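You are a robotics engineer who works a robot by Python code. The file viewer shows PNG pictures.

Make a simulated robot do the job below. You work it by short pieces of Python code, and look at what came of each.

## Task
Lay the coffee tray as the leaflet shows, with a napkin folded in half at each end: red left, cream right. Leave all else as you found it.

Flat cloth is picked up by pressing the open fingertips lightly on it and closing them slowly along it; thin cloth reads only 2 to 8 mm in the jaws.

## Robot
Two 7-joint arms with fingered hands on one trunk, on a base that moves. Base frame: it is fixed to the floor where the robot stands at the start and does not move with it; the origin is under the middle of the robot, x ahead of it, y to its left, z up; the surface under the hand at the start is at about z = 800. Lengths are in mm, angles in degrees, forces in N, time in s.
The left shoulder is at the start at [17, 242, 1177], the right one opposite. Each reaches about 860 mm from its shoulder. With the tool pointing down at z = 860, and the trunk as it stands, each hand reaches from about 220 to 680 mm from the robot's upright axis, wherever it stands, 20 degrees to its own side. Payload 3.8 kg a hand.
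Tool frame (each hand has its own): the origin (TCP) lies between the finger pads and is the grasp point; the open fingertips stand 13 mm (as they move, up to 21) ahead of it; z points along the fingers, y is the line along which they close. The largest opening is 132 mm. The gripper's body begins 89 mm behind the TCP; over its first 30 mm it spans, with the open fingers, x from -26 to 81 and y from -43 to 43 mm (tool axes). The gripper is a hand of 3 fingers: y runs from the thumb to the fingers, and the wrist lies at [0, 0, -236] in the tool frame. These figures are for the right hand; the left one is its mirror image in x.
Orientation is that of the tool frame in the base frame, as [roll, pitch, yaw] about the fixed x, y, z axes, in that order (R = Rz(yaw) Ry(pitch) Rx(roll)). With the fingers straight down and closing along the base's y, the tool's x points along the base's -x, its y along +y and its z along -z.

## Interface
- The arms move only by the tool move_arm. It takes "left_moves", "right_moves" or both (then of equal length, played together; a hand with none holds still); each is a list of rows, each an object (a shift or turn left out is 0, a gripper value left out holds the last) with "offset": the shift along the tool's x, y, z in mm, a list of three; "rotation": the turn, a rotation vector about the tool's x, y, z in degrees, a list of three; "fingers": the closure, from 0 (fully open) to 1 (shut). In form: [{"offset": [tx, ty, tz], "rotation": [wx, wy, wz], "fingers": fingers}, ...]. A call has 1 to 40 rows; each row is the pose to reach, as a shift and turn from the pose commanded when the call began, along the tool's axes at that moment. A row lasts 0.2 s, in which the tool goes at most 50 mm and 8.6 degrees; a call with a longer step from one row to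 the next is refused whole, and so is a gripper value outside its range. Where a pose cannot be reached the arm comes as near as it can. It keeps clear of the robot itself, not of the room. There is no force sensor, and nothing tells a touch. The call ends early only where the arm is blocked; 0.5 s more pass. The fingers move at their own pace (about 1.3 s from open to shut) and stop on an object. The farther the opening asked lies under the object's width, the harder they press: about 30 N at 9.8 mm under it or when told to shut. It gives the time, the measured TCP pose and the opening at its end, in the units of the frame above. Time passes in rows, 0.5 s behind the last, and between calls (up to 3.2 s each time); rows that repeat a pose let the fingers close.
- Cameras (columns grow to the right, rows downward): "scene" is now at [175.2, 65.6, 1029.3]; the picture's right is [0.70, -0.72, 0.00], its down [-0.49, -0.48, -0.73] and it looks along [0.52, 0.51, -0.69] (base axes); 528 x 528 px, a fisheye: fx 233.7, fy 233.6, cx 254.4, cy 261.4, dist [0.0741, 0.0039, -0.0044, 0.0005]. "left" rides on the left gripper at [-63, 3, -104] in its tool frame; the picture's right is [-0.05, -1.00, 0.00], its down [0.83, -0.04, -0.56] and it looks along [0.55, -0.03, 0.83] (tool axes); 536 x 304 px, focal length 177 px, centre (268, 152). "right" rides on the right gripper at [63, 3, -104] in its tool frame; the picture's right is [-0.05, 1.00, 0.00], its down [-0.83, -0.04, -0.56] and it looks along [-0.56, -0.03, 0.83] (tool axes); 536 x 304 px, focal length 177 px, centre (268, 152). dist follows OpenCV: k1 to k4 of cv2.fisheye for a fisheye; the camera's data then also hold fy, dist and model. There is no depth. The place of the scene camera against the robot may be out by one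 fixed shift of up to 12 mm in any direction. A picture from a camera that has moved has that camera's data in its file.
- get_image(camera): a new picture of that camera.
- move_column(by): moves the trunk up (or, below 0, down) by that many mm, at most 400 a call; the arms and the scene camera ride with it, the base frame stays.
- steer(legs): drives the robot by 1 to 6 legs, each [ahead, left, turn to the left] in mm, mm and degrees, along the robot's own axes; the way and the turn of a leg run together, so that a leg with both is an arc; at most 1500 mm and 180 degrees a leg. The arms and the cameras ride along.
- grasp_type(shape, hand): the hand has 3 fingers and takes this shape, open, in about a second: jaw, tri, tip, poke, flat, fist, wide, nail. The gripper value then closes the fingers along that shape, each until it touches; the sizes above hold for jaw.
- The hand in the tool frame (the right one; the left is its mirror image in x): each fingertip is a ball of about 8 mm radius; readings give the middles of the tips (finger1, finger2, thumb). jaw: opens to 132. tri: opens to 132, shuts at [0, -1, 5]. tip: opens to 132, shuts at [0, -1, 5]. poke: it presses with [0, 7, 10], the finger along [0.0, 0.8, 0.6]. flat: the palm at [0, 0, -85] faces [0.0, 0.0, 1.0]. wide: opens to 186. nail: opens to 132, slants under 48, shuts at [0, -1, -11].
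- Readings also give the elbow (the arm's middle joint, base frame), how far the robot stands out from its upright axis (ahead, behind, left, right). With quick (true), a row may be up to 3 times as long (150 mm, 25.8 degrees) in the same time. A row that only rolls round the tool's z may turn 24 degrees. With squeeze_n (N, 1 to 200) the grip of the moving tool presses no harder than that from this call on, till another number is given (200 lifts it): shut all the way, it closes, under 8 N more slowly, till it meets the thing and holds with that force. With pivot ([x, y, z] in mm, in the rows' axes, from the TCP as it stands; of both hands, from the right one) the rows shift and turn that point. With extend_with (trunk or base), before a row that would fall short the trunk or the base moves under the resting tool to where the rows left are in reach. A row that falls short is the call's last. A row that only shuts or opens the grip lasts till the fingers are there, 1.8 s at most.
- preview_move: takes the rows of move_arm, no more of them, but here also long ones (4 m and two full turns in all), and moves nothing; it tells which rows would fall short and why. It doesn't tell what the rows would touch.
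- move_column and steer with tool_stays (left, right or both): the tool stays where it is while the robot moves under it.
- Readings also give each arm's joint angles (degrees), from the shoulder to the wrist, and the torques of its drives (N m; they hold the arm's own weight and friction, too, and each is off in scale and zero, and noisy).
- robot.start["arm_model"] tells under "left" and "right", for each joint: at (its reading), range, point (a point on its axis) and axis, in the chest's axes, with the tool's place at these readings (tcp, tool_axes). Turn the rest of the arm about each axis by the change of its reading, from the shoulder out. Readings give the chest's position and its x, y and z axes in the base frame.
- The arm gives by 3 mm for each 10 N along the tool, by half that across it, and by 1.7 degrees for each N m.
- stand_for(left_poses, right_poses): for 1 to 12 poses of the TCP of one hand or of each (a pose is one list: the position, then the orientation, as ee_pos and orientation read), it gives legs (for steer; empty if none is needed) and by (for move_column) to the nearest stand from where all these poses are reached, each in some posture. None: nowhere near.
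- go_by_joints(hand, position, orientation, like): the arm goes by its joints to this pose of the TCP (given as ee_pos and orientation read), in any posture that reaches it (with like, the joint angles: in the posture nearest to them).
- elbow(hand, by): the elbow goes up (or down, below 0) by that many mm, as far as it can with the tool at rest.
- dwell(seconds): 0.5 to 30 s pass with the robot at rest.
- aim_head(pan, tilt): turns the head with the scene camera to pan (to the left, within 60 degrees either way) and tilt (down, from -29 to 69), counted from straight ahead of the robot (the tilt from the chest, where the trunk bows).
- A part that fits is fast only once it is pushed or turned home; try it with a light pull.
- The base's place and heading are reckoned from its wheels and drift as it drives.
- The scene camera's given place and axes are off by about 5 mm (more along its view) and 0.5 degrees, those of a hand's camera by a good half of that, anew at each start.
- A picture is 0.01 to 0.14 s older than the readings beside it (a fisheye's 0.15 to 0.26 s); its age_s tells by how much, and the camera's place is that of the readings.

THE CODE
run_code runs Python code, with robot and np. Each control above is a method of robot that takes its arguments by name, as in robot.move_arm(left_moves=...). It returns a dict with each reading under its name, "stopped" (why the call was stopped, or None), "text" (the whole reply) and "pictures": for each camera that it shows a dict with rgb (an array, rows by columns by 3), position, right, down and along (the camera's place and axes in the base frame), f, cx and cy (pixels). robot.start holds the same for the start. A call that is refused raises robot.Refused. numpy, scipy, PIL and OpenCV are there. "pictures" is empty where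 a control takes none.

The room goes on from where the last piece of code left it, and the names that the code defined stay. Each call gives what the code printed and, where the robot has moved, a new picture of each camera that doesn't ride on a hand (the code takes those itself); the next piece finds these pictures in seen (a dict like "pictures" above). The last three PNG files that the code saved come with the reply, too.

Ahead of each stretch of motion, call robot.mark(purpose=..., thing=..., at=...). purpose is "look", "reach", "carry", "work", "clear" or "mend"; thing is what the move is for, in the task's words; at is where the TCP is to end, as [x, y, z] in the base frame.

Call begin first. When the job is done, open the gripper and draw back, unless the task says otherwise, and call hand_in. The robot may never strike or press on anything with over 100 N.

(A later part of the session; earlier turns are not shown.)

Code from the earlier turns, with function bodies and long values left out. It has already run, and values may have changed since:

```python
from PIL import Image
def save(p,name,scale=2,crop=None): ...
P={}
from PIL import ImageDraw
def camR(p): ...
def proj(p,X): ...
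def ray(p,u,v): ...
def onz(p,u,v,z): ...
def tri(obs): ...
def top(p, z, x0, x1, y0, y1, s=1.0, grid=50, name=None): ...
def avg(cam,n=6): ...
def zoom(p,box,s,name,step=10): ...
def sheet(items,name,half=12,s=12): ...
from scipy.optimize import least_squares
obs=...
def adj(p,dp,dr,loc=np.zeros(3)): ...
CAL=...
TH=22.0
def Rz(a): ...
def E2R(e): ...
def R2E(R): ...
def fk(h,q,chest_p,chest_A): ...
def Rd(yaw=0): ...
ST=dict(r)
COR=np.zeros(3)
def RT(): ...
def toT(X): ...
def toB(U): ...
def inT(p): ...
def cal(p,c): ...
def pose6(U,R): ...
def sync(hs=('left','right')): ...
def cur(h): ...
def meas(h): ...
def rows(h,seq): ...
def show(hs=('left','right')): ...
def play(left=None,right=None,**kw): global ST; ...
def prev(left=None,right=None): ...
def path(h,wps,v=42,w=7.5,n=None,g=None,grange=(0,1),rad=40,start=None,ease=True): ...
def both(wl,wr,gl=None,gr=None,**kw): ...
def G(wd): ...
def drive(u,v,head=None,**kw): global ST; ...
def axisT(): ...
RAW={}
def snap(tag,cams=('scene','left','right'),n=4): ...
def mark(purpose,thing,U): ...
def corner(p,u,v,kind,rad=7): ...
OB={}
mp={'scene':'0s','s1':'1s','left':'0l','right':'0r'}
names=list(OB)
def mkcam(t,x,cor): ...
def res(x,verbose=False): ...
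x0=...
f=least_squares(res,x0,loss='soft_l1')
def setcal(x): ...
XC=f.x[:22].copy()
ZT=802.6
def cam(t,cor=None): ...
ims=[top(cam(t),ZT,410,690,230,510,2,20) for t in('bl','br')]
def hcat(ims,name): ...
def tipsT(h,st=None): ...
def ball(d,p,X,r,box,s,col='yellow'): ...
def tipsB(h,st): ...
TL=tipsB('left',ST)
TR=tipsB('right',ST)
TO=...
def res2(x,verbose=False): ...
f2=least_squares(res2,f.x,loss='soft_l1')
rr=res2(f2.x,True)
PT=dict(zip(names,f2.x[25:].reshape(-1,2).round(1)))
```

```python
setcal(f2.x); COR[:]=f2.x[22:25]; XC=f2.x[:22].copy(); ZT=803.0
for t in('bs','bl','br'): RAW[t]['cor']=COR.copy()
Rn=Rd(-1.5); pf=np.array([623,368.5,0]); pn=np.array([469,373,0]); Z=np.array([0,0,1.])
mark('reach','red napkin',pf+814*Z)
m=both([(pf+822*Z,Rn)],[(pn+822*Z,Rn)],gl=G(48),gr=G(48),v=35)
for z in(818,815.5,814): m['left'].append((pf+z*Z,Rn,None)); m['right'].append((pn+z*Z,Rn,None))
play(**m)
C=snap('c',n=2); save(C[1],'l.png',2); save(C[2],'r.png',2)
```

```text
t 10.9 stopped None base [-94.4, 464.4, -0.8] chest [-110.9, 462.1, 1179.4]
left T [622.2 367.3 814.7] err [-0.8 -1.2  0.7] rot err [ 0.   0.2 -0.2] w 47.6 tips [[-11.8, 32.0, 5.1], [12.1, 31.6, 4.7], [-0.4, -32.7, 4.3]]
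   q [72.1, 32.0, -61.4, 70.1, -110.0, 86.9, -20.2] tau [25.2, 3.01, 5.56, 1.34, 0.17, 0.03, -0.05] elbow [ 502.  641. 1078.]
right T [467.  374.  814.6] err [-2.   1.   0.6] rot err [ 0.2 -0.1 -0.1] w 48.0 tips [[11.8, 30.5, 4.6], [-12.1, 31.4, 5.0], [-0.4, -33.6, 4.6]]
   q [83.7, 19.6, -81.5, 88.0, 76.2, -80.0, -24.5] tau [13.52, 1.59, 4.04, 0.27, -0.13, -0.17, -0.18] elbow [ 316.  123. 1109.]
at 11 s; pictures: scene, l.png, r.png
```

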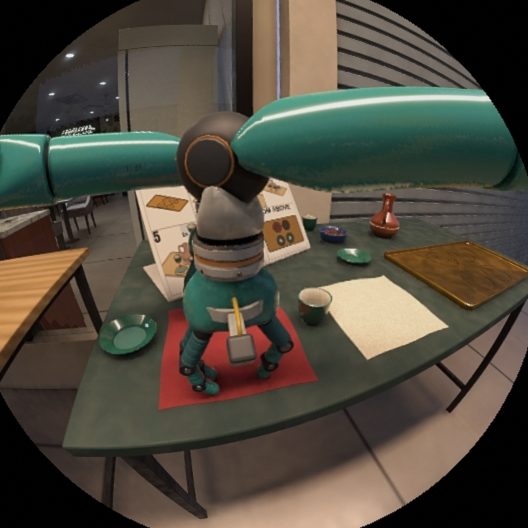

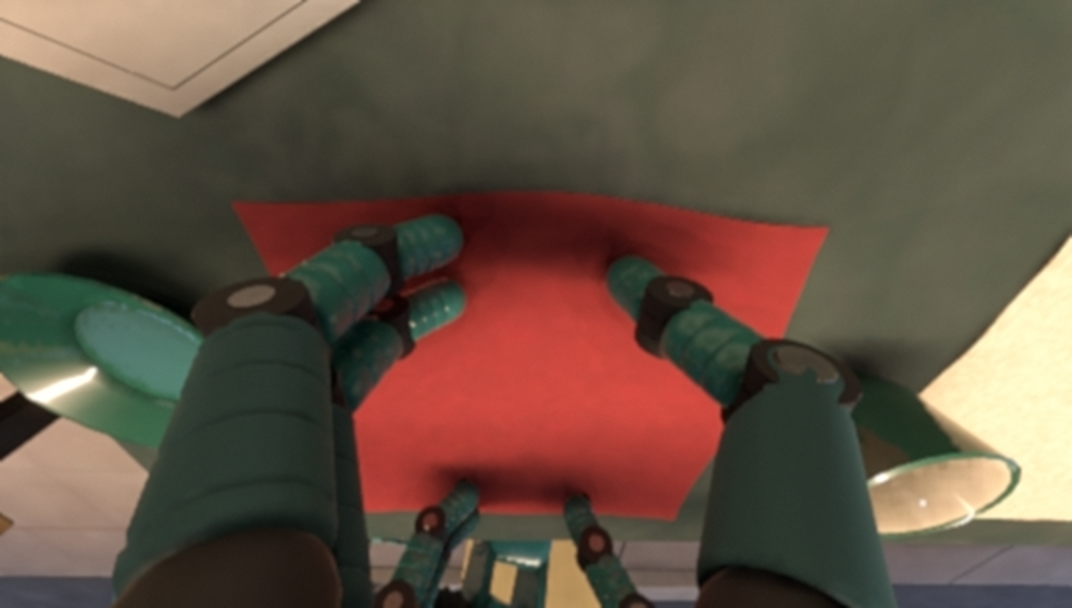

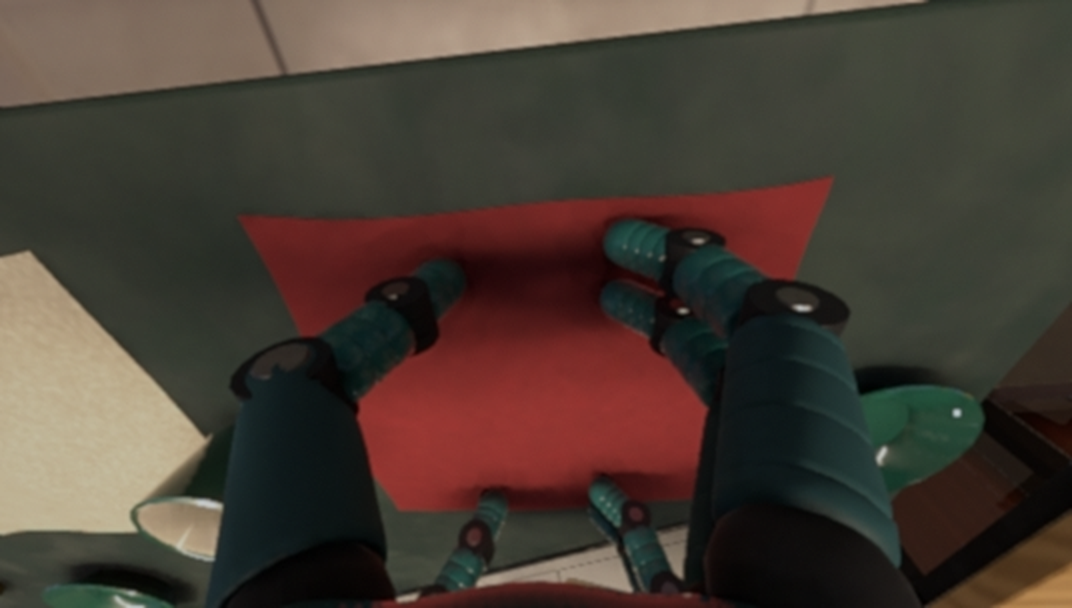

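```python
for t,dct in {'cl':{'rBL':(116,101),'rBR':(413.5,114),'rFR':(336,259.5)},'cr':{'rFR':(119.5,107.5),'rFL':(416,89),'rBR':(199,255)}}.items():
    for k,(u,v) in dct.items():
        q=corner(RAW[t],u,v,'r'); print(t,k,onz(cam(t),*q,ZT).round(1),PT[k])
mark('reach','red napkin',pf+812*Z)
play(left=[(pf+812*Z,Rn,None)],right=[(pn+812*Z,Rn,None)])
```

```text
cl rBL [643.6 468.7 803. ] [640.5 466.6]
cl rBR [639.2 272.7 803. ] [637.2 271. ]
cl rFR [438.5 276.4 803. ] [439.9 275.7]
cr rFR [440.8 276.  803. ] [439.9 275.7]
cr rFL [444.5 471.6 803. ] [443.4 472.3]
cr rBR [634.9 272.1 803. ] [637.2 271. ]
t 11.5 stopped None base [-94.4, 464.4, -0.8] chest [-111.4, 462.0, 1179.4]
left T [622.2 367.3 814.4] err [-0.8 -1.2  2.4] rot err [ 0.1  0.1 -0.2] w 48.0 tips [[-11.8, 32.0, 5.1], [12.1, 31.6, 4.7], [-0.4, -32.7, 4.3]]
   q [72.1, 31.9, -61.5, 69.9, -110.1, 86.9, -20.2] tau [22.39, 2.44, 4.65, 1.66, 0.38, 0.04, -0.03] elbow [ 504.  640. 1078.]
right T [467.  374.3 814.2] err [-2.   1.3  2.2] rot err [ 0.1 -0.2 -0.1] w 48.7 tips [[11.8, 30.5, 4.6], [-12.1, 31.4, 5.0], [-0.7, -33.9, 4.3]]
   q [83.6, 19.4, -81.5, 87.9, 76.2, -80.0, -24.5] tau [12.07, 0.69, 2.71, 0.1, -0.01, -0.01, -0.15] elbow [ 314.  125. 1110.]
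at 11 s; pictures: scene
```

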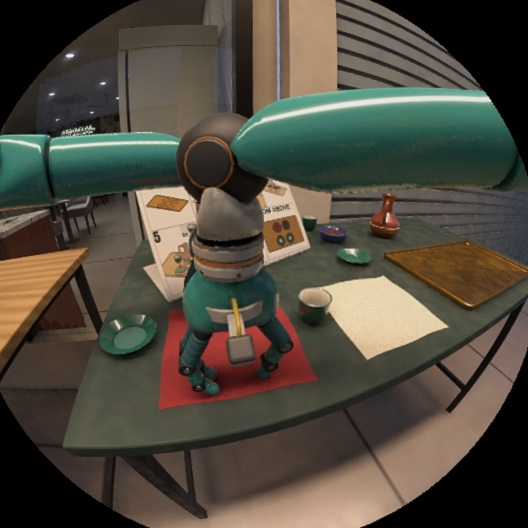

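```python
mark('work','red napkin',pf+812*Z)
ws=np.linspace(48,0,11)[1:]
play(left=[(pf+812.3*Z,Rn,G(w)) for w in ws],right=[(pn+812.3*Z,Rn,G(w)) for w in ws])
C=snap('d',n=2); save(C[1],'l.png',2); save(C[2],'r.png',2)
```

```text
t 16.9 stopped None base [-94.4, 464.5, -0.8] chest [-111.4, 462.5, 1179.3]
left T [622.9 371.1 816.5] err [-0.1  2.6  4.2] rot err [ 0.   0.1 -0.2] w 0.1 tips [[-12.1, 2.9, 6.4], [12.6, 4.2, 5.3], [-0.1, -3.4, 5.9]]
   q [72.1, 32.2, -61.3, 70.3, -110.0, 87.0, -20.1] tau [22.79, 2.22, 4.99, 1.51, 0.11, -0.85, -0.11] elbow [ 503.  643. 1078.]
right T [468.  374.9 812.1] err [-1.   1.9 -0.2] rot err [-0.  -0.1 -0.1] w 6.5 tips [[12.2, 6.4, 2.8], [-12.7, 6.2, 2.8], [0.2, -4.3, 0.6]]
   q [83.5, 19.4, -81.7, 87.7, 76.0, -79.9, -24.5] tau [14.03, 1.73, 4.01, 0.66, 0.15, -0.49, -0.14] elbow [ 313.  125. 1106.]
at 19 s; pictures: scene, l.png, r.png
```

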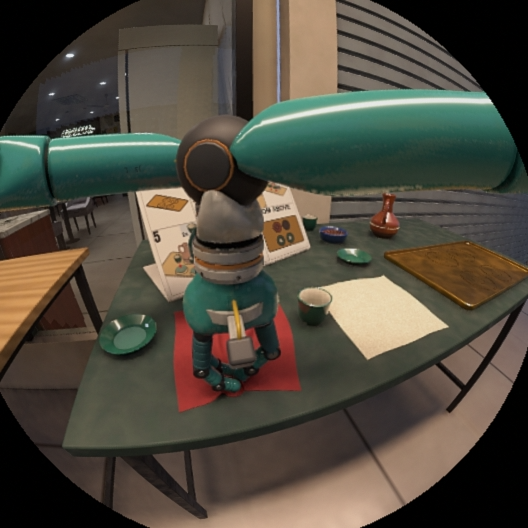

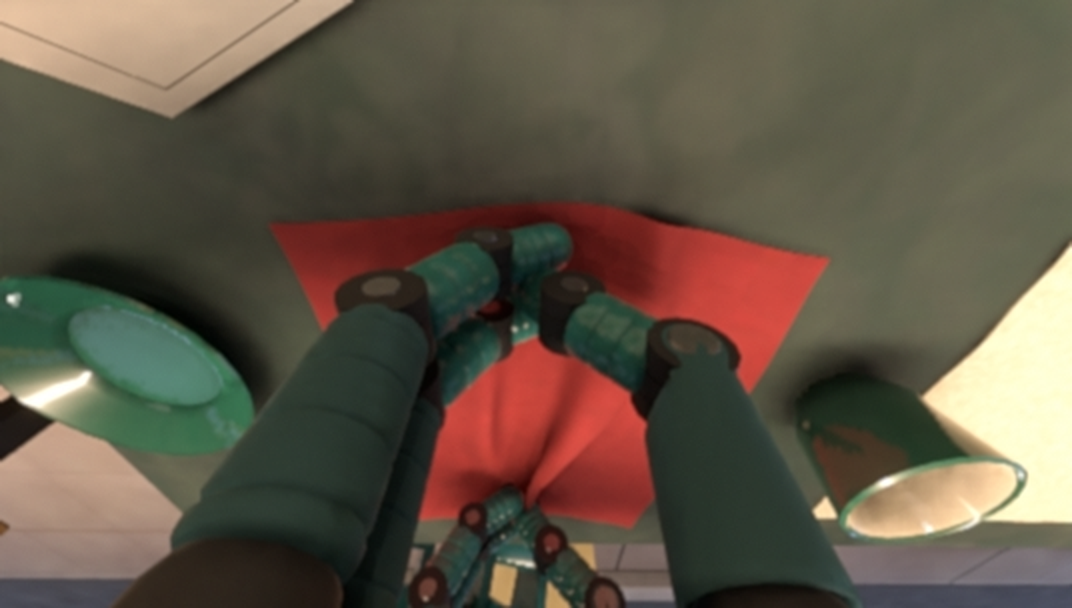

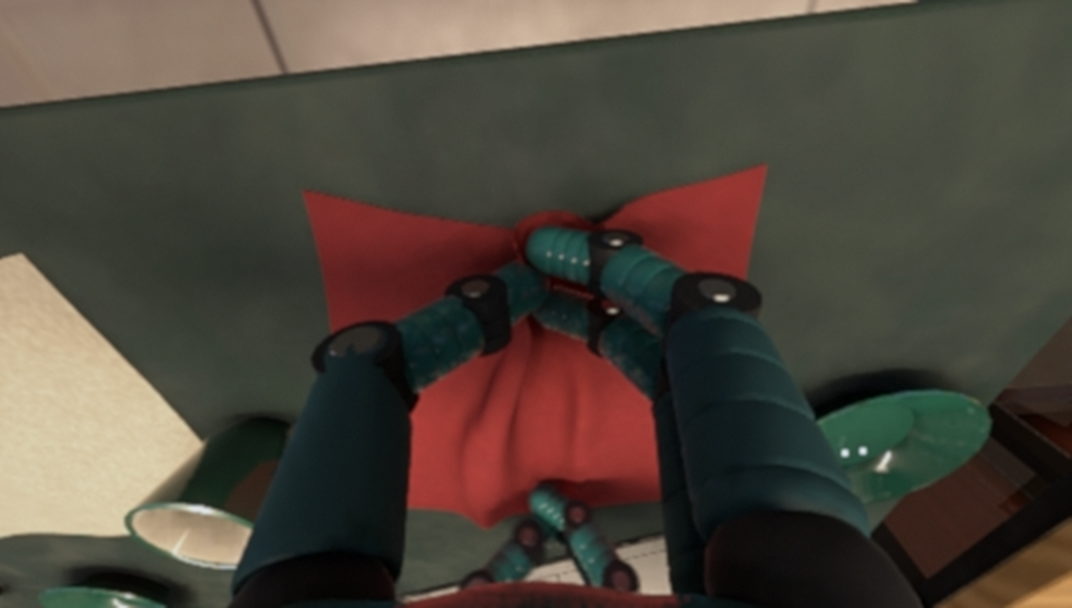

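```python
ims=[top(cam(t),802,410,690,230,510,2,20) for t in('dl','dr')]
hcat(ims,'a.png')
zoom(RAW['dr'],(190,120,350,290),6,'b.png',0)
zoom(RAW['dl'],(190,90,370,280),5,'c.png',0)
print(tipsT('left'),tipsT('right'))
```

```text
[[635.04947771 373.65492053 810.07889127]
 [610.40041429 375.6814882  811.22199921]
 [622.87009267 367.71091531 810.59983445]] [[455.99288695 381.64017518 809.27871126]
 [480.8777578  380.75061692 809.32216993]
 [467.68807744 370.61203199 811.49965185]]
at 19 s; pictures: a.png, b.png, c.png
```

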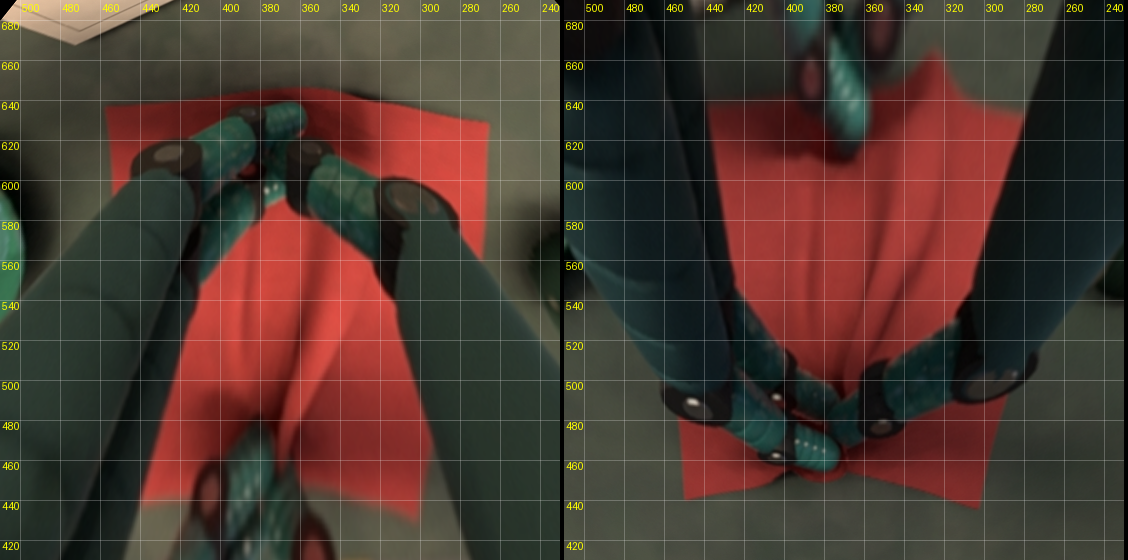

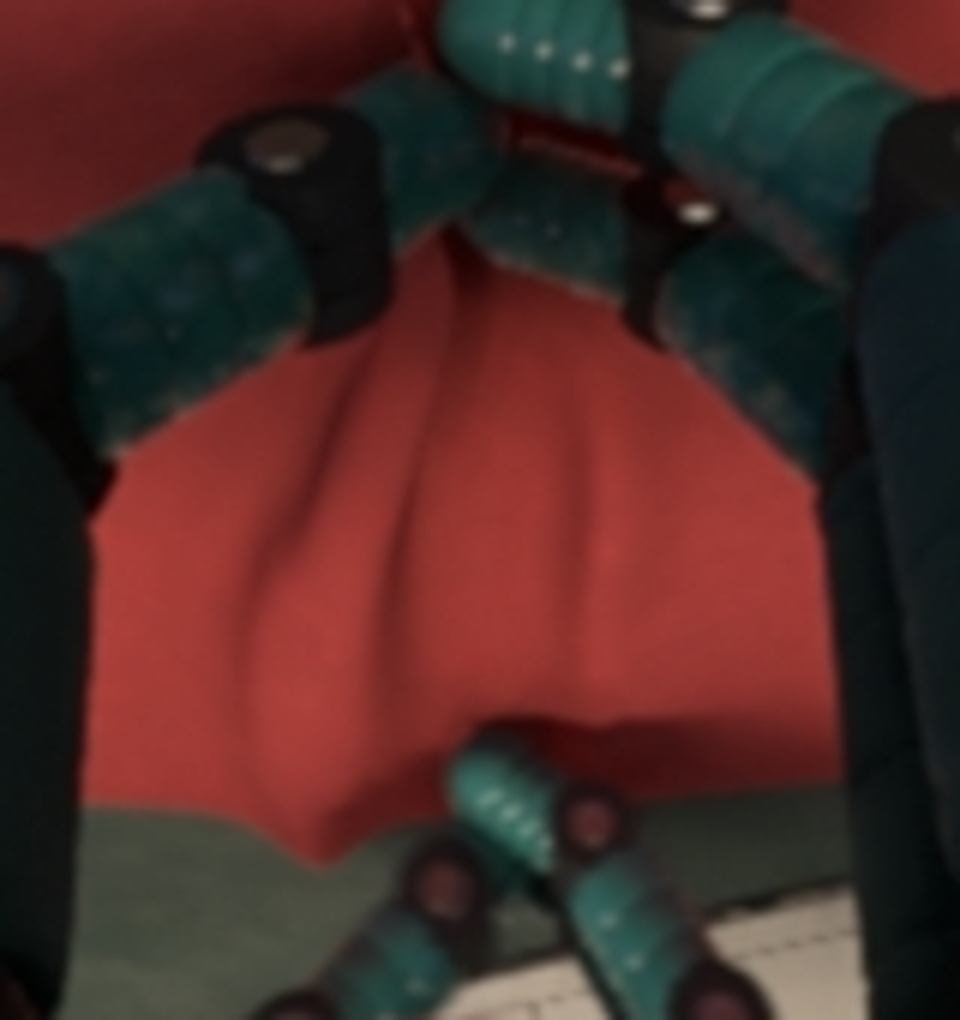

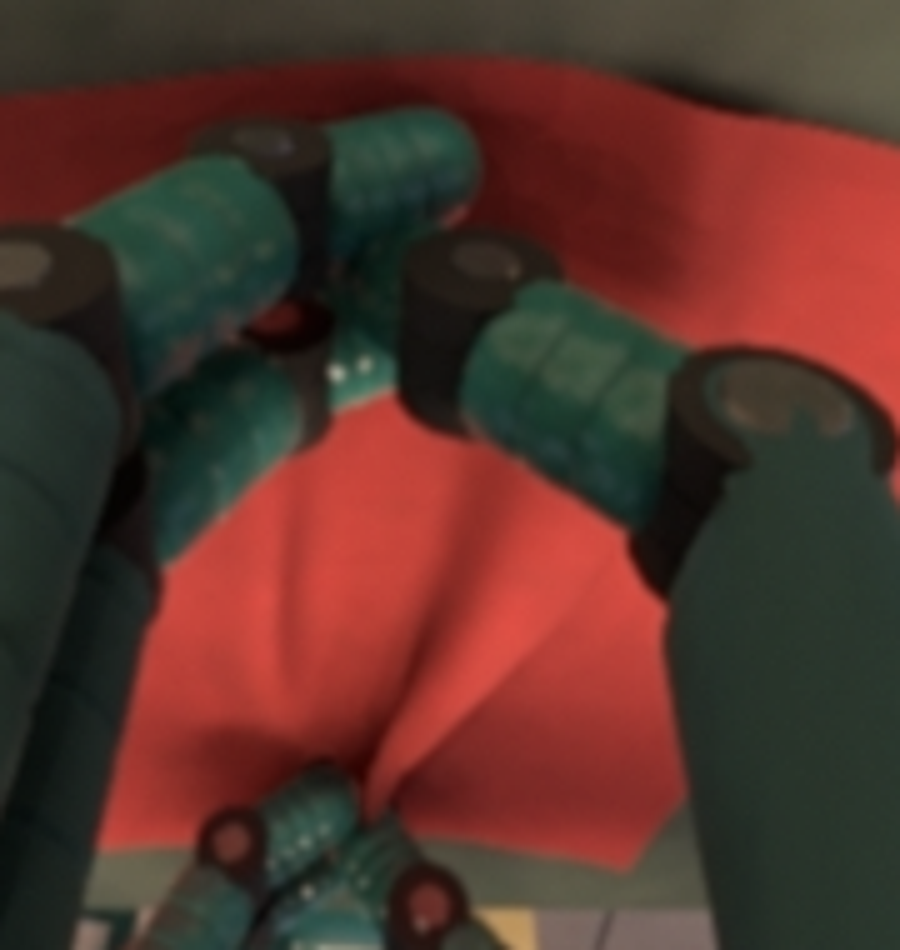

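```python
pf=np.array([620,361.,0]); Rl=Rd(-3)
mark('mend','red napkin',pf+812*Z)
p0=cur('left')[0]
seq=[(p0+10*Z,Rn,None),(p0+22*Z,Rn,G(15)),(pf+839*Z,Rl,G(38)),(pf+840*Z,Rl,G(58)),(pf+836*Z,Rl,G(64)),(pf+828*Z,Rl,None),(pf+820*Z,Rl,None),(pf+815*Z,Rl,None),(pf+812*Z,Rl,None)]
play(left=seq)
C=snap('e',n=2); save(C[1],'l.png',2); save(C[2],'r.png',2)
hcat([top(cam(t),802,410,690,230,510,2,20) for t in('el','er')],'a.png')
```

```text
t 20.8 stopped None base [-94.4, 464.4, -0.8] chest [-110.9, 462.2, 1179.3]
left T [621.1 360.9 814.8] err [ 1.1 -0.1  2.8] rot err [-0.1  0.1 -0.1] w 63.4 tips [[-12.5, 40.0, 4.6], [12.0, 39.8, 5.1], [-0.3, -40.5, 4.3]]
   q [72.7, 31.1, -62.0, 69.4, -109.9, 86.5, -21.1] tau [24.89, 3.75, 5.16, 1.15, -0.04, 0.02, -0.12] elbow [ 501.  633. 1079.]
at 21 s; pictures: scene, l.png, r.png, a.png
```

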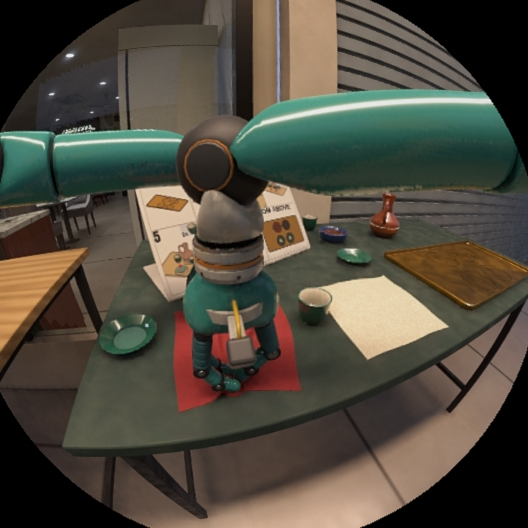

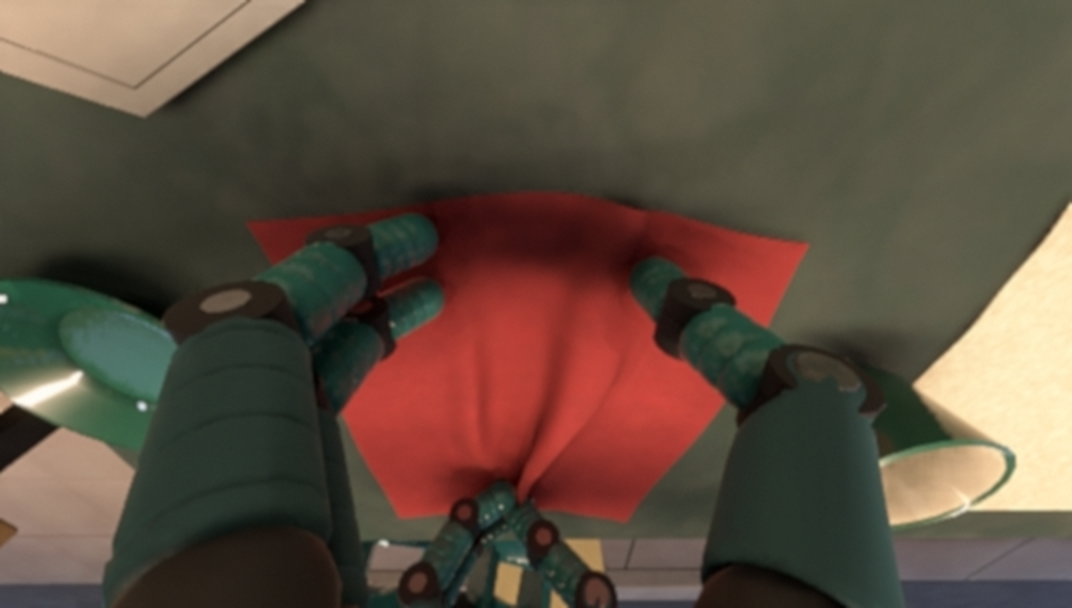

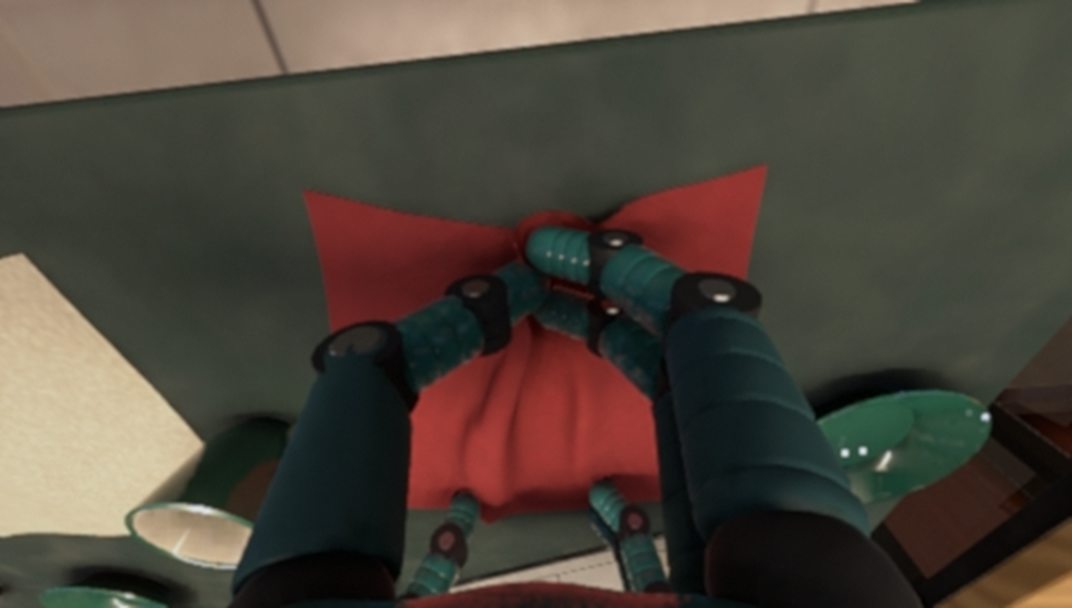

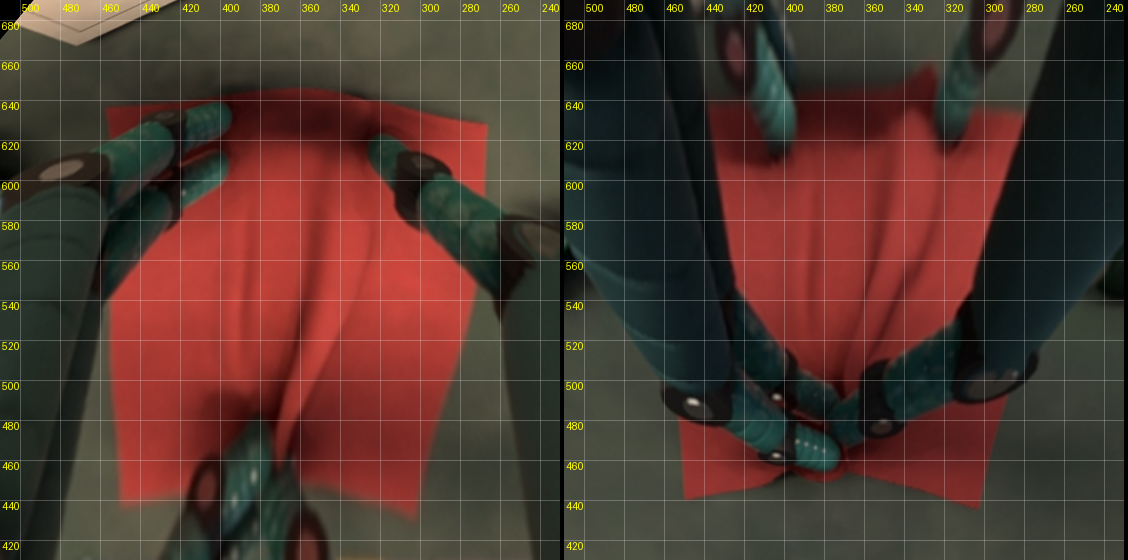

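```python
mark('work','red napkin',pf+812*Z)
ws=np.arange(60,27,-4)
play(left=[(pf+(812.3+0.3*(i%2)+.05*i)*Z,Rl,G(w)) for i,w in enumerate(ws)])
C=snap('f',n=2); save(C[1],'l.png',2); save(C[2],'r.png',2)
hcat([top(cam(t),802,410,690,230,510,2,20) for t in('fl','fr')],'a.png')
```

```text
t 24.7 stopped None base [-94.4, 464.4, -0.8] chest [-110.6, 462.2, 1179.2]
left T [619.7 361.7 813.7] err [-0.3  0.7  1. ] rot err [-0.2  0.1 -0.1] w 21.0 tips [[-12.0, 15.4, 2.1], [11.2, 14.9, 4.1], [-0.4, -14.0, 1.3]]
   q [72.6, 31.2, -62.0, 69.6, -109.9, 86.5, -21.0] tau [25.93, 4.42, 6.05, 1.54, 0.06, 0.03, -0.1] elbow [ 501.  636. 1081.]
at 25 s; pictures: scene, l.png, r.png, a.png
```

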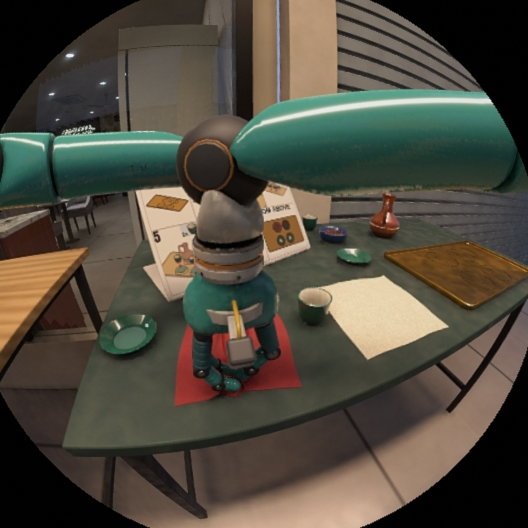

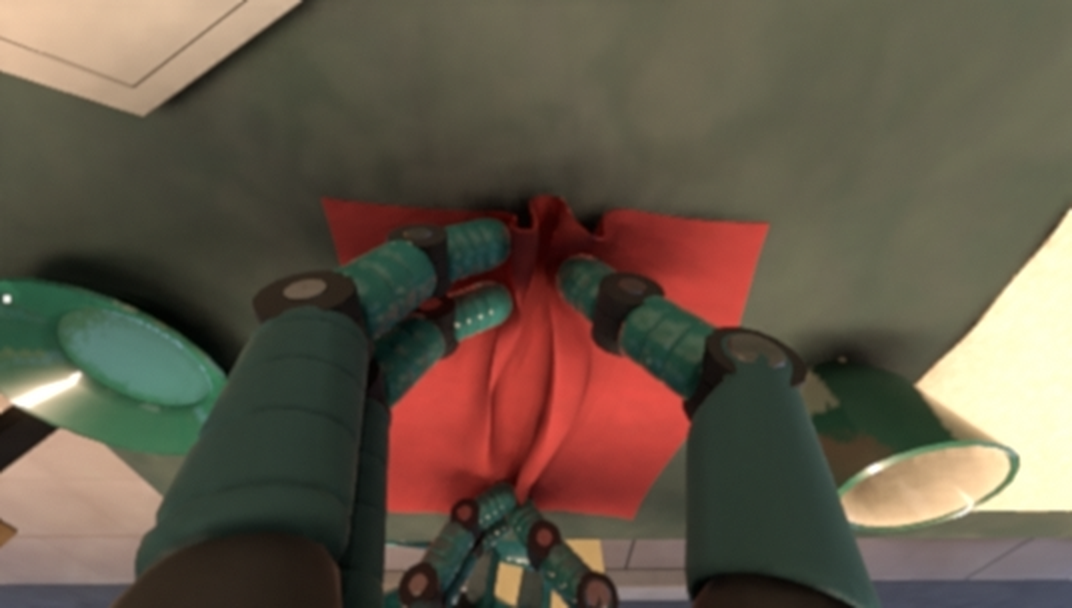

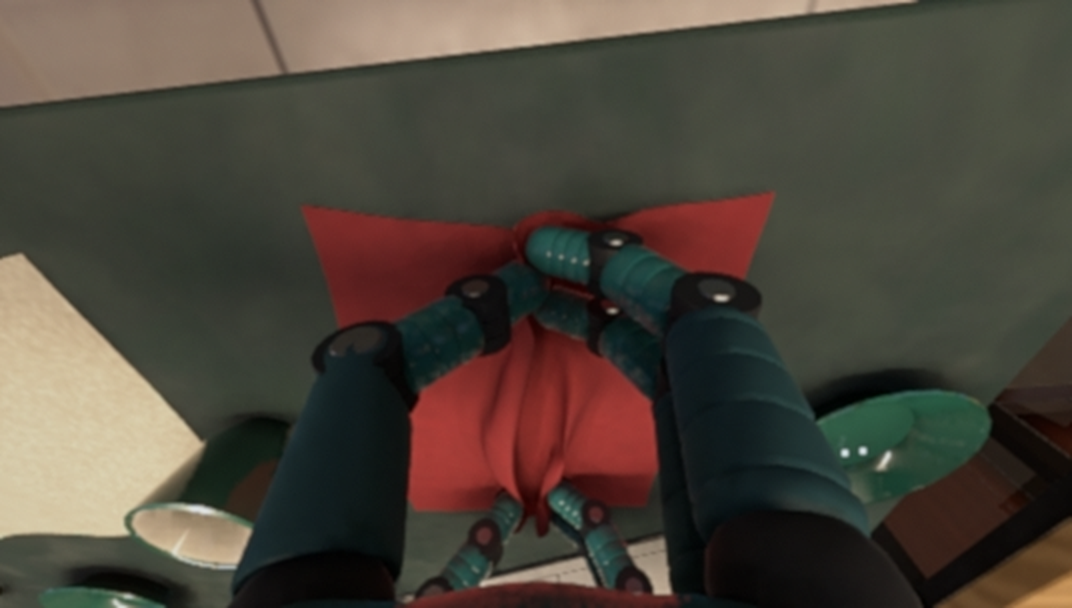

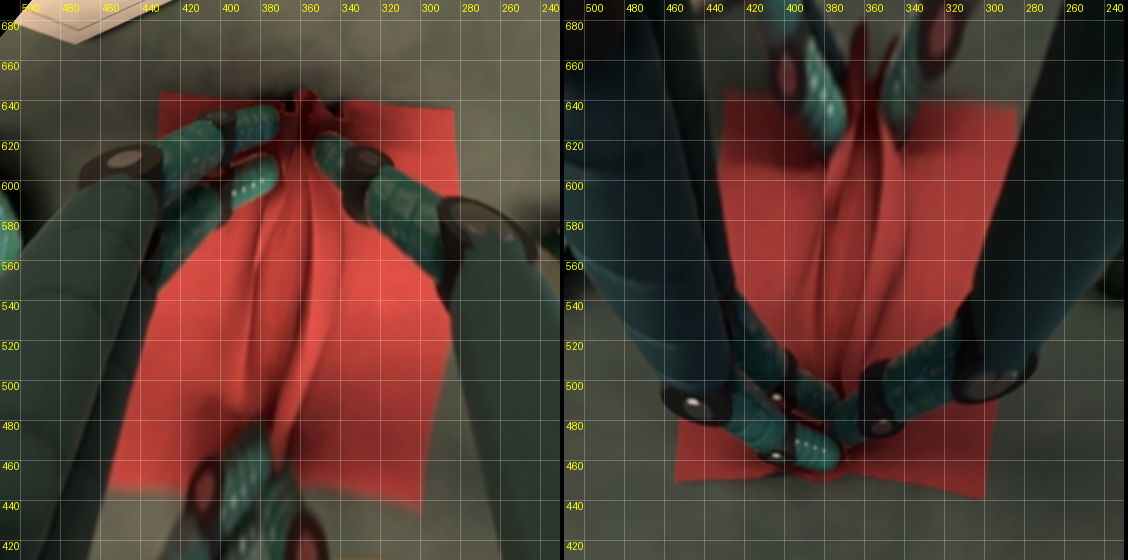

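```python
mark('mend','red napkin',pf+812*Z)
ws=np.linspace(28,72,9)[1:]
L=[(pf+(812.3+0.3*(i%2)-.05*i)*Z,Rl,G(w)) for i,w in enumerate(ws)]
pn2=pn+[4,0,0]
Rr=path('right',[(pn2+848*Z,Rn)],n=8)
play(left=L,right=Rr)
C=snap('g',n=2); save(C[1],'l.png',2); save(C[2],'r.png',2)
hcat([top(cam(t),802,410,690,230,510,2,20) for t in('gl','gr')],'a.png')
```

```text
t 27.0 stopped None base [-94.4, 464.5, -0.8] chest [-110.4, 462.3, 1179.1]
left T [620.1 362.6 814.5] err [0.1 1.6 2.3] rot err [ 0.2 -0.  -0.1] w 72.4 tips [[-12.3, 50.4, 4.9], [12.5, 48.5, 4.4], [0.1, -40.2, 4.2]]
   q [72.8, 31.1, -62.1, 69.5, -109.9, 86.7, -21.0] tau [25.4, 2.76, 5.71, 1.54, 0.14, -0.5, -0.03] elbow [ 502.  634. 1078.]
right T [472.4 373.6 846.9] err [-0.6  0.6 -1.1] rot err [-0.  -0.1 -0.1] w 5.5 tips [[12.2, 6.4, 2.8], [-12.7, 6.2, 2.8], [0.2, -4.3, 0.6]]
   q [87.0, 20.7, -79.9, 89.4, 79.5, -82.1, -24.0] tau [16.11, 1.76, 5.42, 0.33, -0.04, -0.27, -0.14] elbow [ 320.  119. 1129.]
at 29 s; pictures: scene, l.png, r.png, a.png
```

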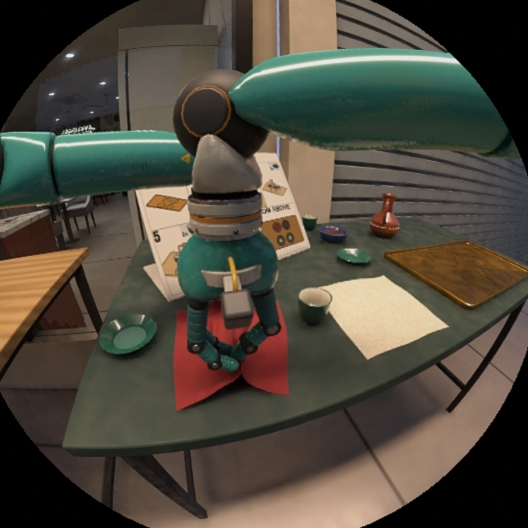

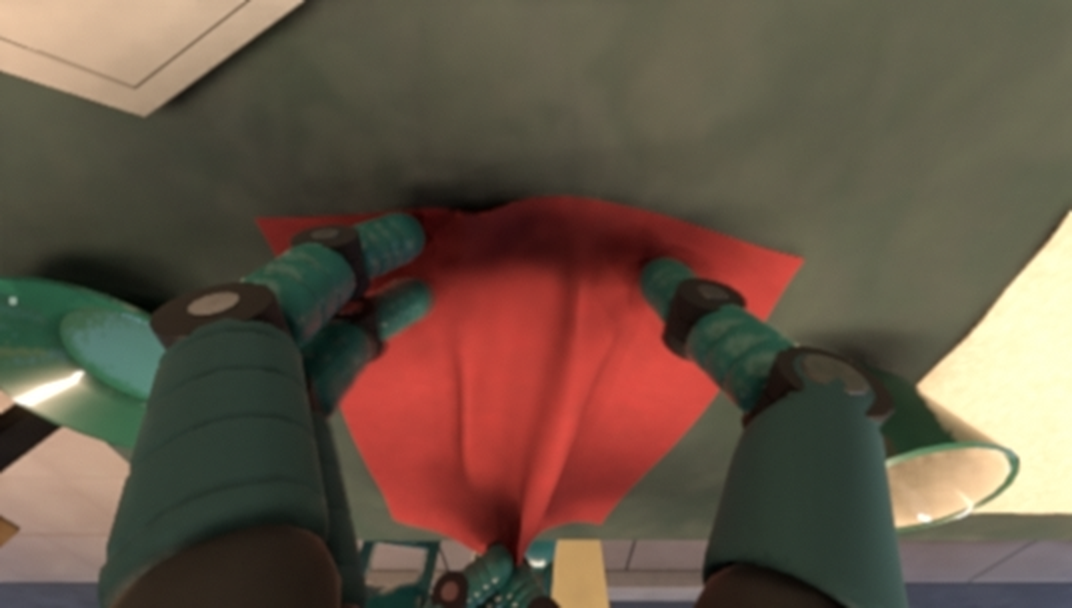

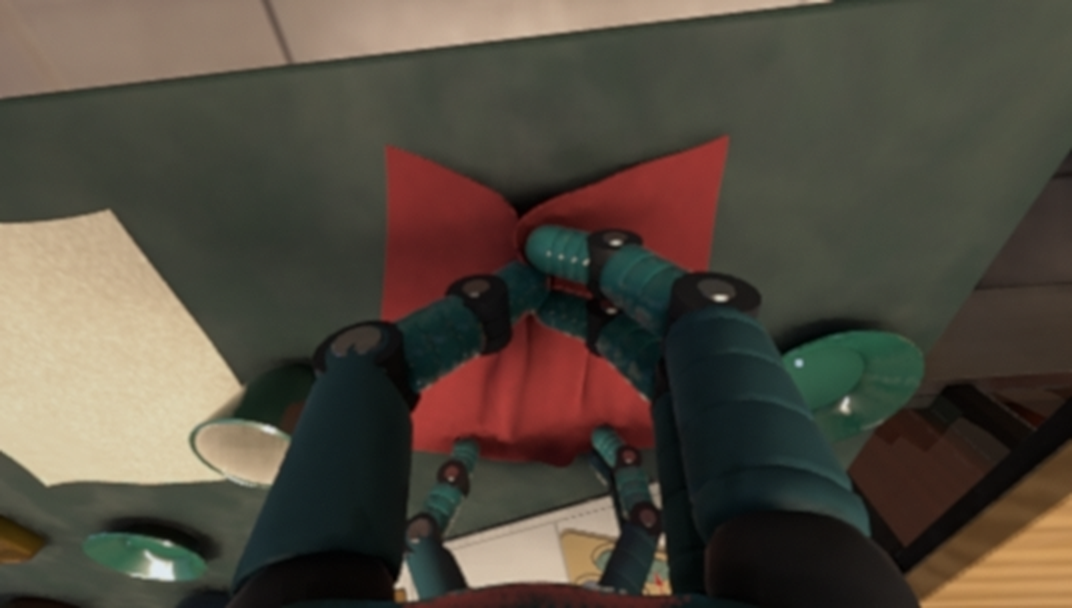

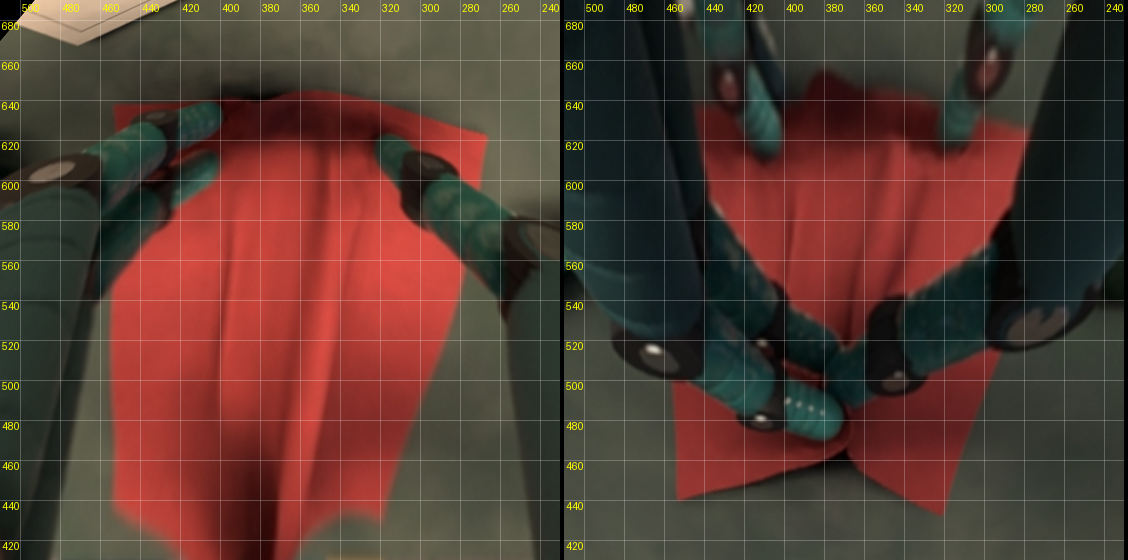

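```python
pf=np.array([620,363.,0])
mark('mend','red napkin',pf+812*Z)
p0=cur('left')[0]
seq=[(p0+9*Z,Rl,None),(p0+18*Z,Rl,G(56)),(pf+832*Z,Rl,G(38)),(pf+830*Z,Rl,G(30)),(pf+824*Z,Rl,None),(pf+818*Z,Rl,None),(pf+814*Z,Rl,None),(pf+812*Z,Rl,None)]
play(left=seq)
C=snap('h',n=2); 
ws=[26,22,18,14,10,5,0]
play(left=[(pf+(811.8+0.3*(i%2)-.05*i)*Z,Rl,G(w)) for i,w in enumerate(ws)])
C=snap('i',n=2); save(C[1],'l.png',2); save(C[2],'r.png',2)
hcat([top(cam(t),802,410,690,230,510,2,20) for t in('hl','il','ir')],'a.png')
```

```text
t 30.8 stopped None base [-94.4, 464.4, -0.8] chest [-110.7, 462.1, 1179.2]
left T [619.9 363.4 815. ] err [-0.1  0.4  3. ] rot err [-0.   0.  -0.1] w 31.5 tips [[-11.9, 23.3, 4.9], [12.2, 22.2, 4.8], [0.8, -24.4, 4.4]]
   q [72.7, 31.5, -62.2, 69.9, -109.8, 86.4, -20.9] tau [22.45, 4.53, 4.93, 1.41, -0.03, -0.2, -0.13] elbow [ 501.  638. 1078.]
t 34.6 stopped None base [-94.4, 464.4, -0.8] chest [-110.4, 462.2, 1179.1]
left T [619.5 362.1 813.5] err [-0.5 -0.9  2. ] rot err [-0.1  0.  -0.1] w 1.5 tips [[-12.8, 1.2, 2.0], [11.0, 1.4, 0.3], [0.0, 1.3, -1.7]]
   q [72.7, 31.4, -62.2, 69.8, -109.8, 86.3, -21.0] tau [24.32, 3.71, 5.3, 1.59, 0.14, 0.03, -0.08] elbow [ 501.  638. 1078.]
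at 36 s; pictures: scene, l.png, r.png, a.png
```

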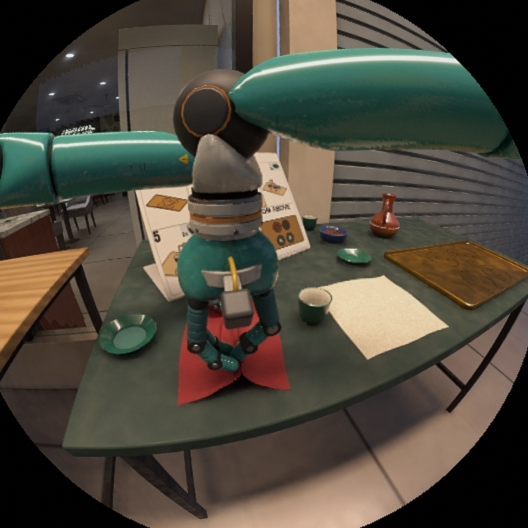

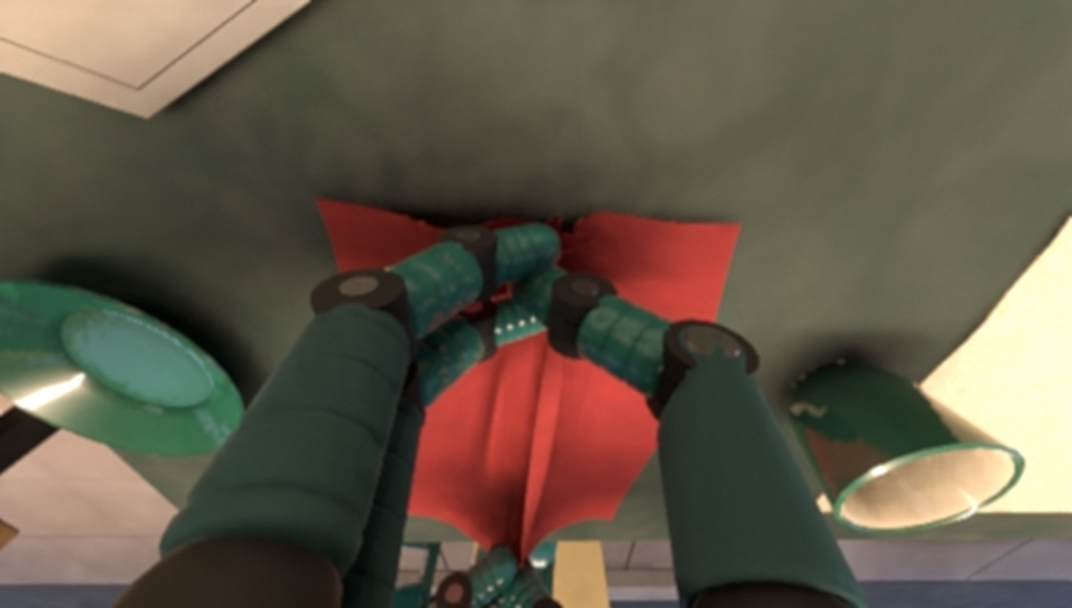

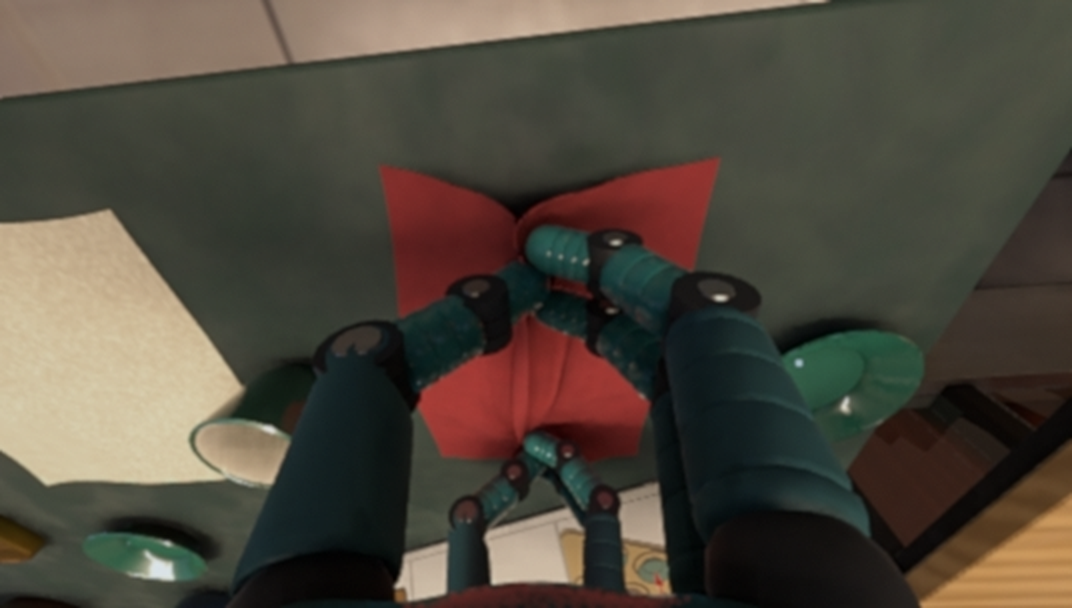

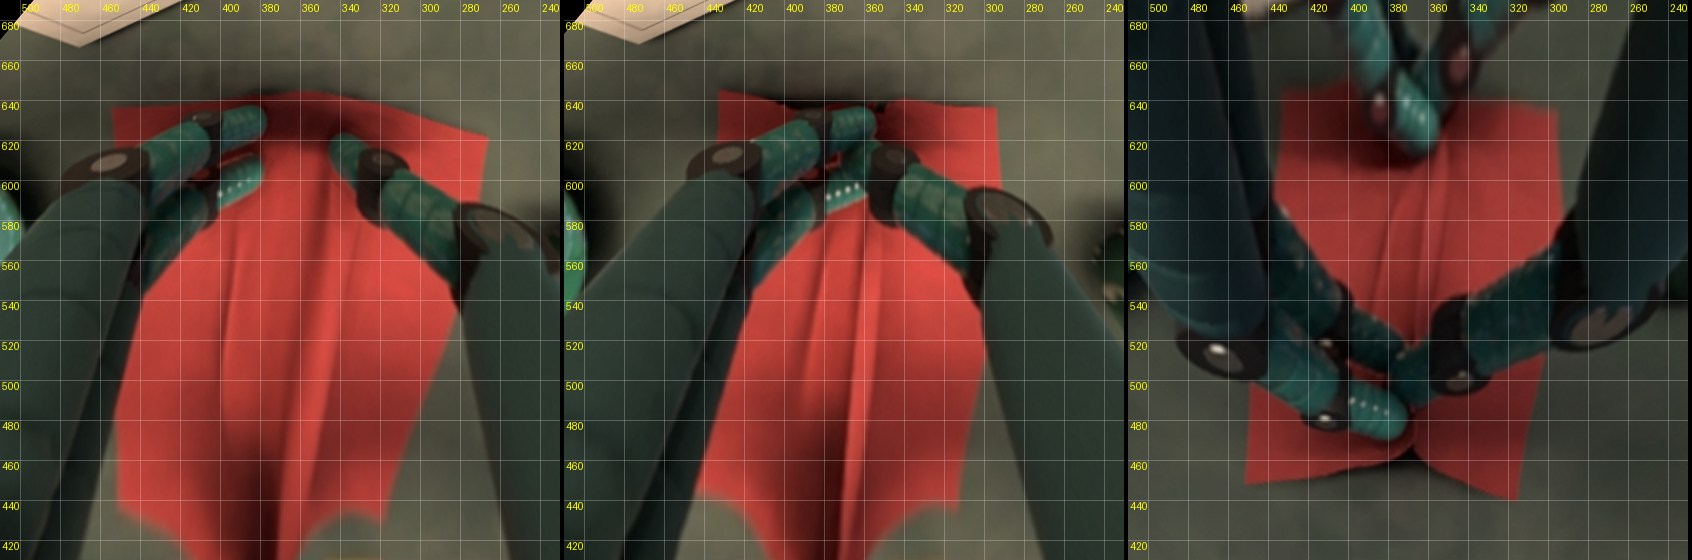

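```python
mark('carry','red napkin',[620,368,975])
m=both([(np.array([620,364,860]),Rd(-2)),(np.array([620,368,975]),Rd())],[(np.array([470,373,868]),Rd(-2)),(np.array([470,368,975]),Rd())],v=20)
play(**m)
C=snap('j',n=2); save(C[1],'l.png',2); save(C[2],'r.png',2)
```

```text
t 39.0 stopped None base [-94.4, 464.4, -0.8] chest [-110.5, 462.2, 1179.3]
left T [621.6 368.7 976. ] err [1.6 0.7 1. ] rot err [-0.3 -0.3 -0.2] w 0.0 tips [[-12.8, 1.2, 2.0], [11.0, 1.4, 0.3], [0.2, -0.3, -1.2]]
   q [83.8, 37.9, -54.3, 77.5, -100.8, 101.9, -14.4] tau [26.29, 4.31, 6.83, 0.78, 0.02, 0.03, -0.03] elbow [ 525.  647. 1153.]
right T [470.4 370.1 974.1] err [ 0.4  2.1 -0.9] rot err [ 0.1 -0.3 -0.1] w 5.3 tips [[12.2, 6.4, 2.8], [-12.7, 6.2, 2.8], [0.2, -4.3, 0.6]]
   q [96.4, 25.9, -70.2, 94.6, 90.1, -92.4, -24.0] tau [15.38, 3.61, 5.65, -0.05, 0.01, -0.31, -0.12] elbow [ 317.  108. 1195.]
at 39 s; pictures: scene, l.png, r.png
```

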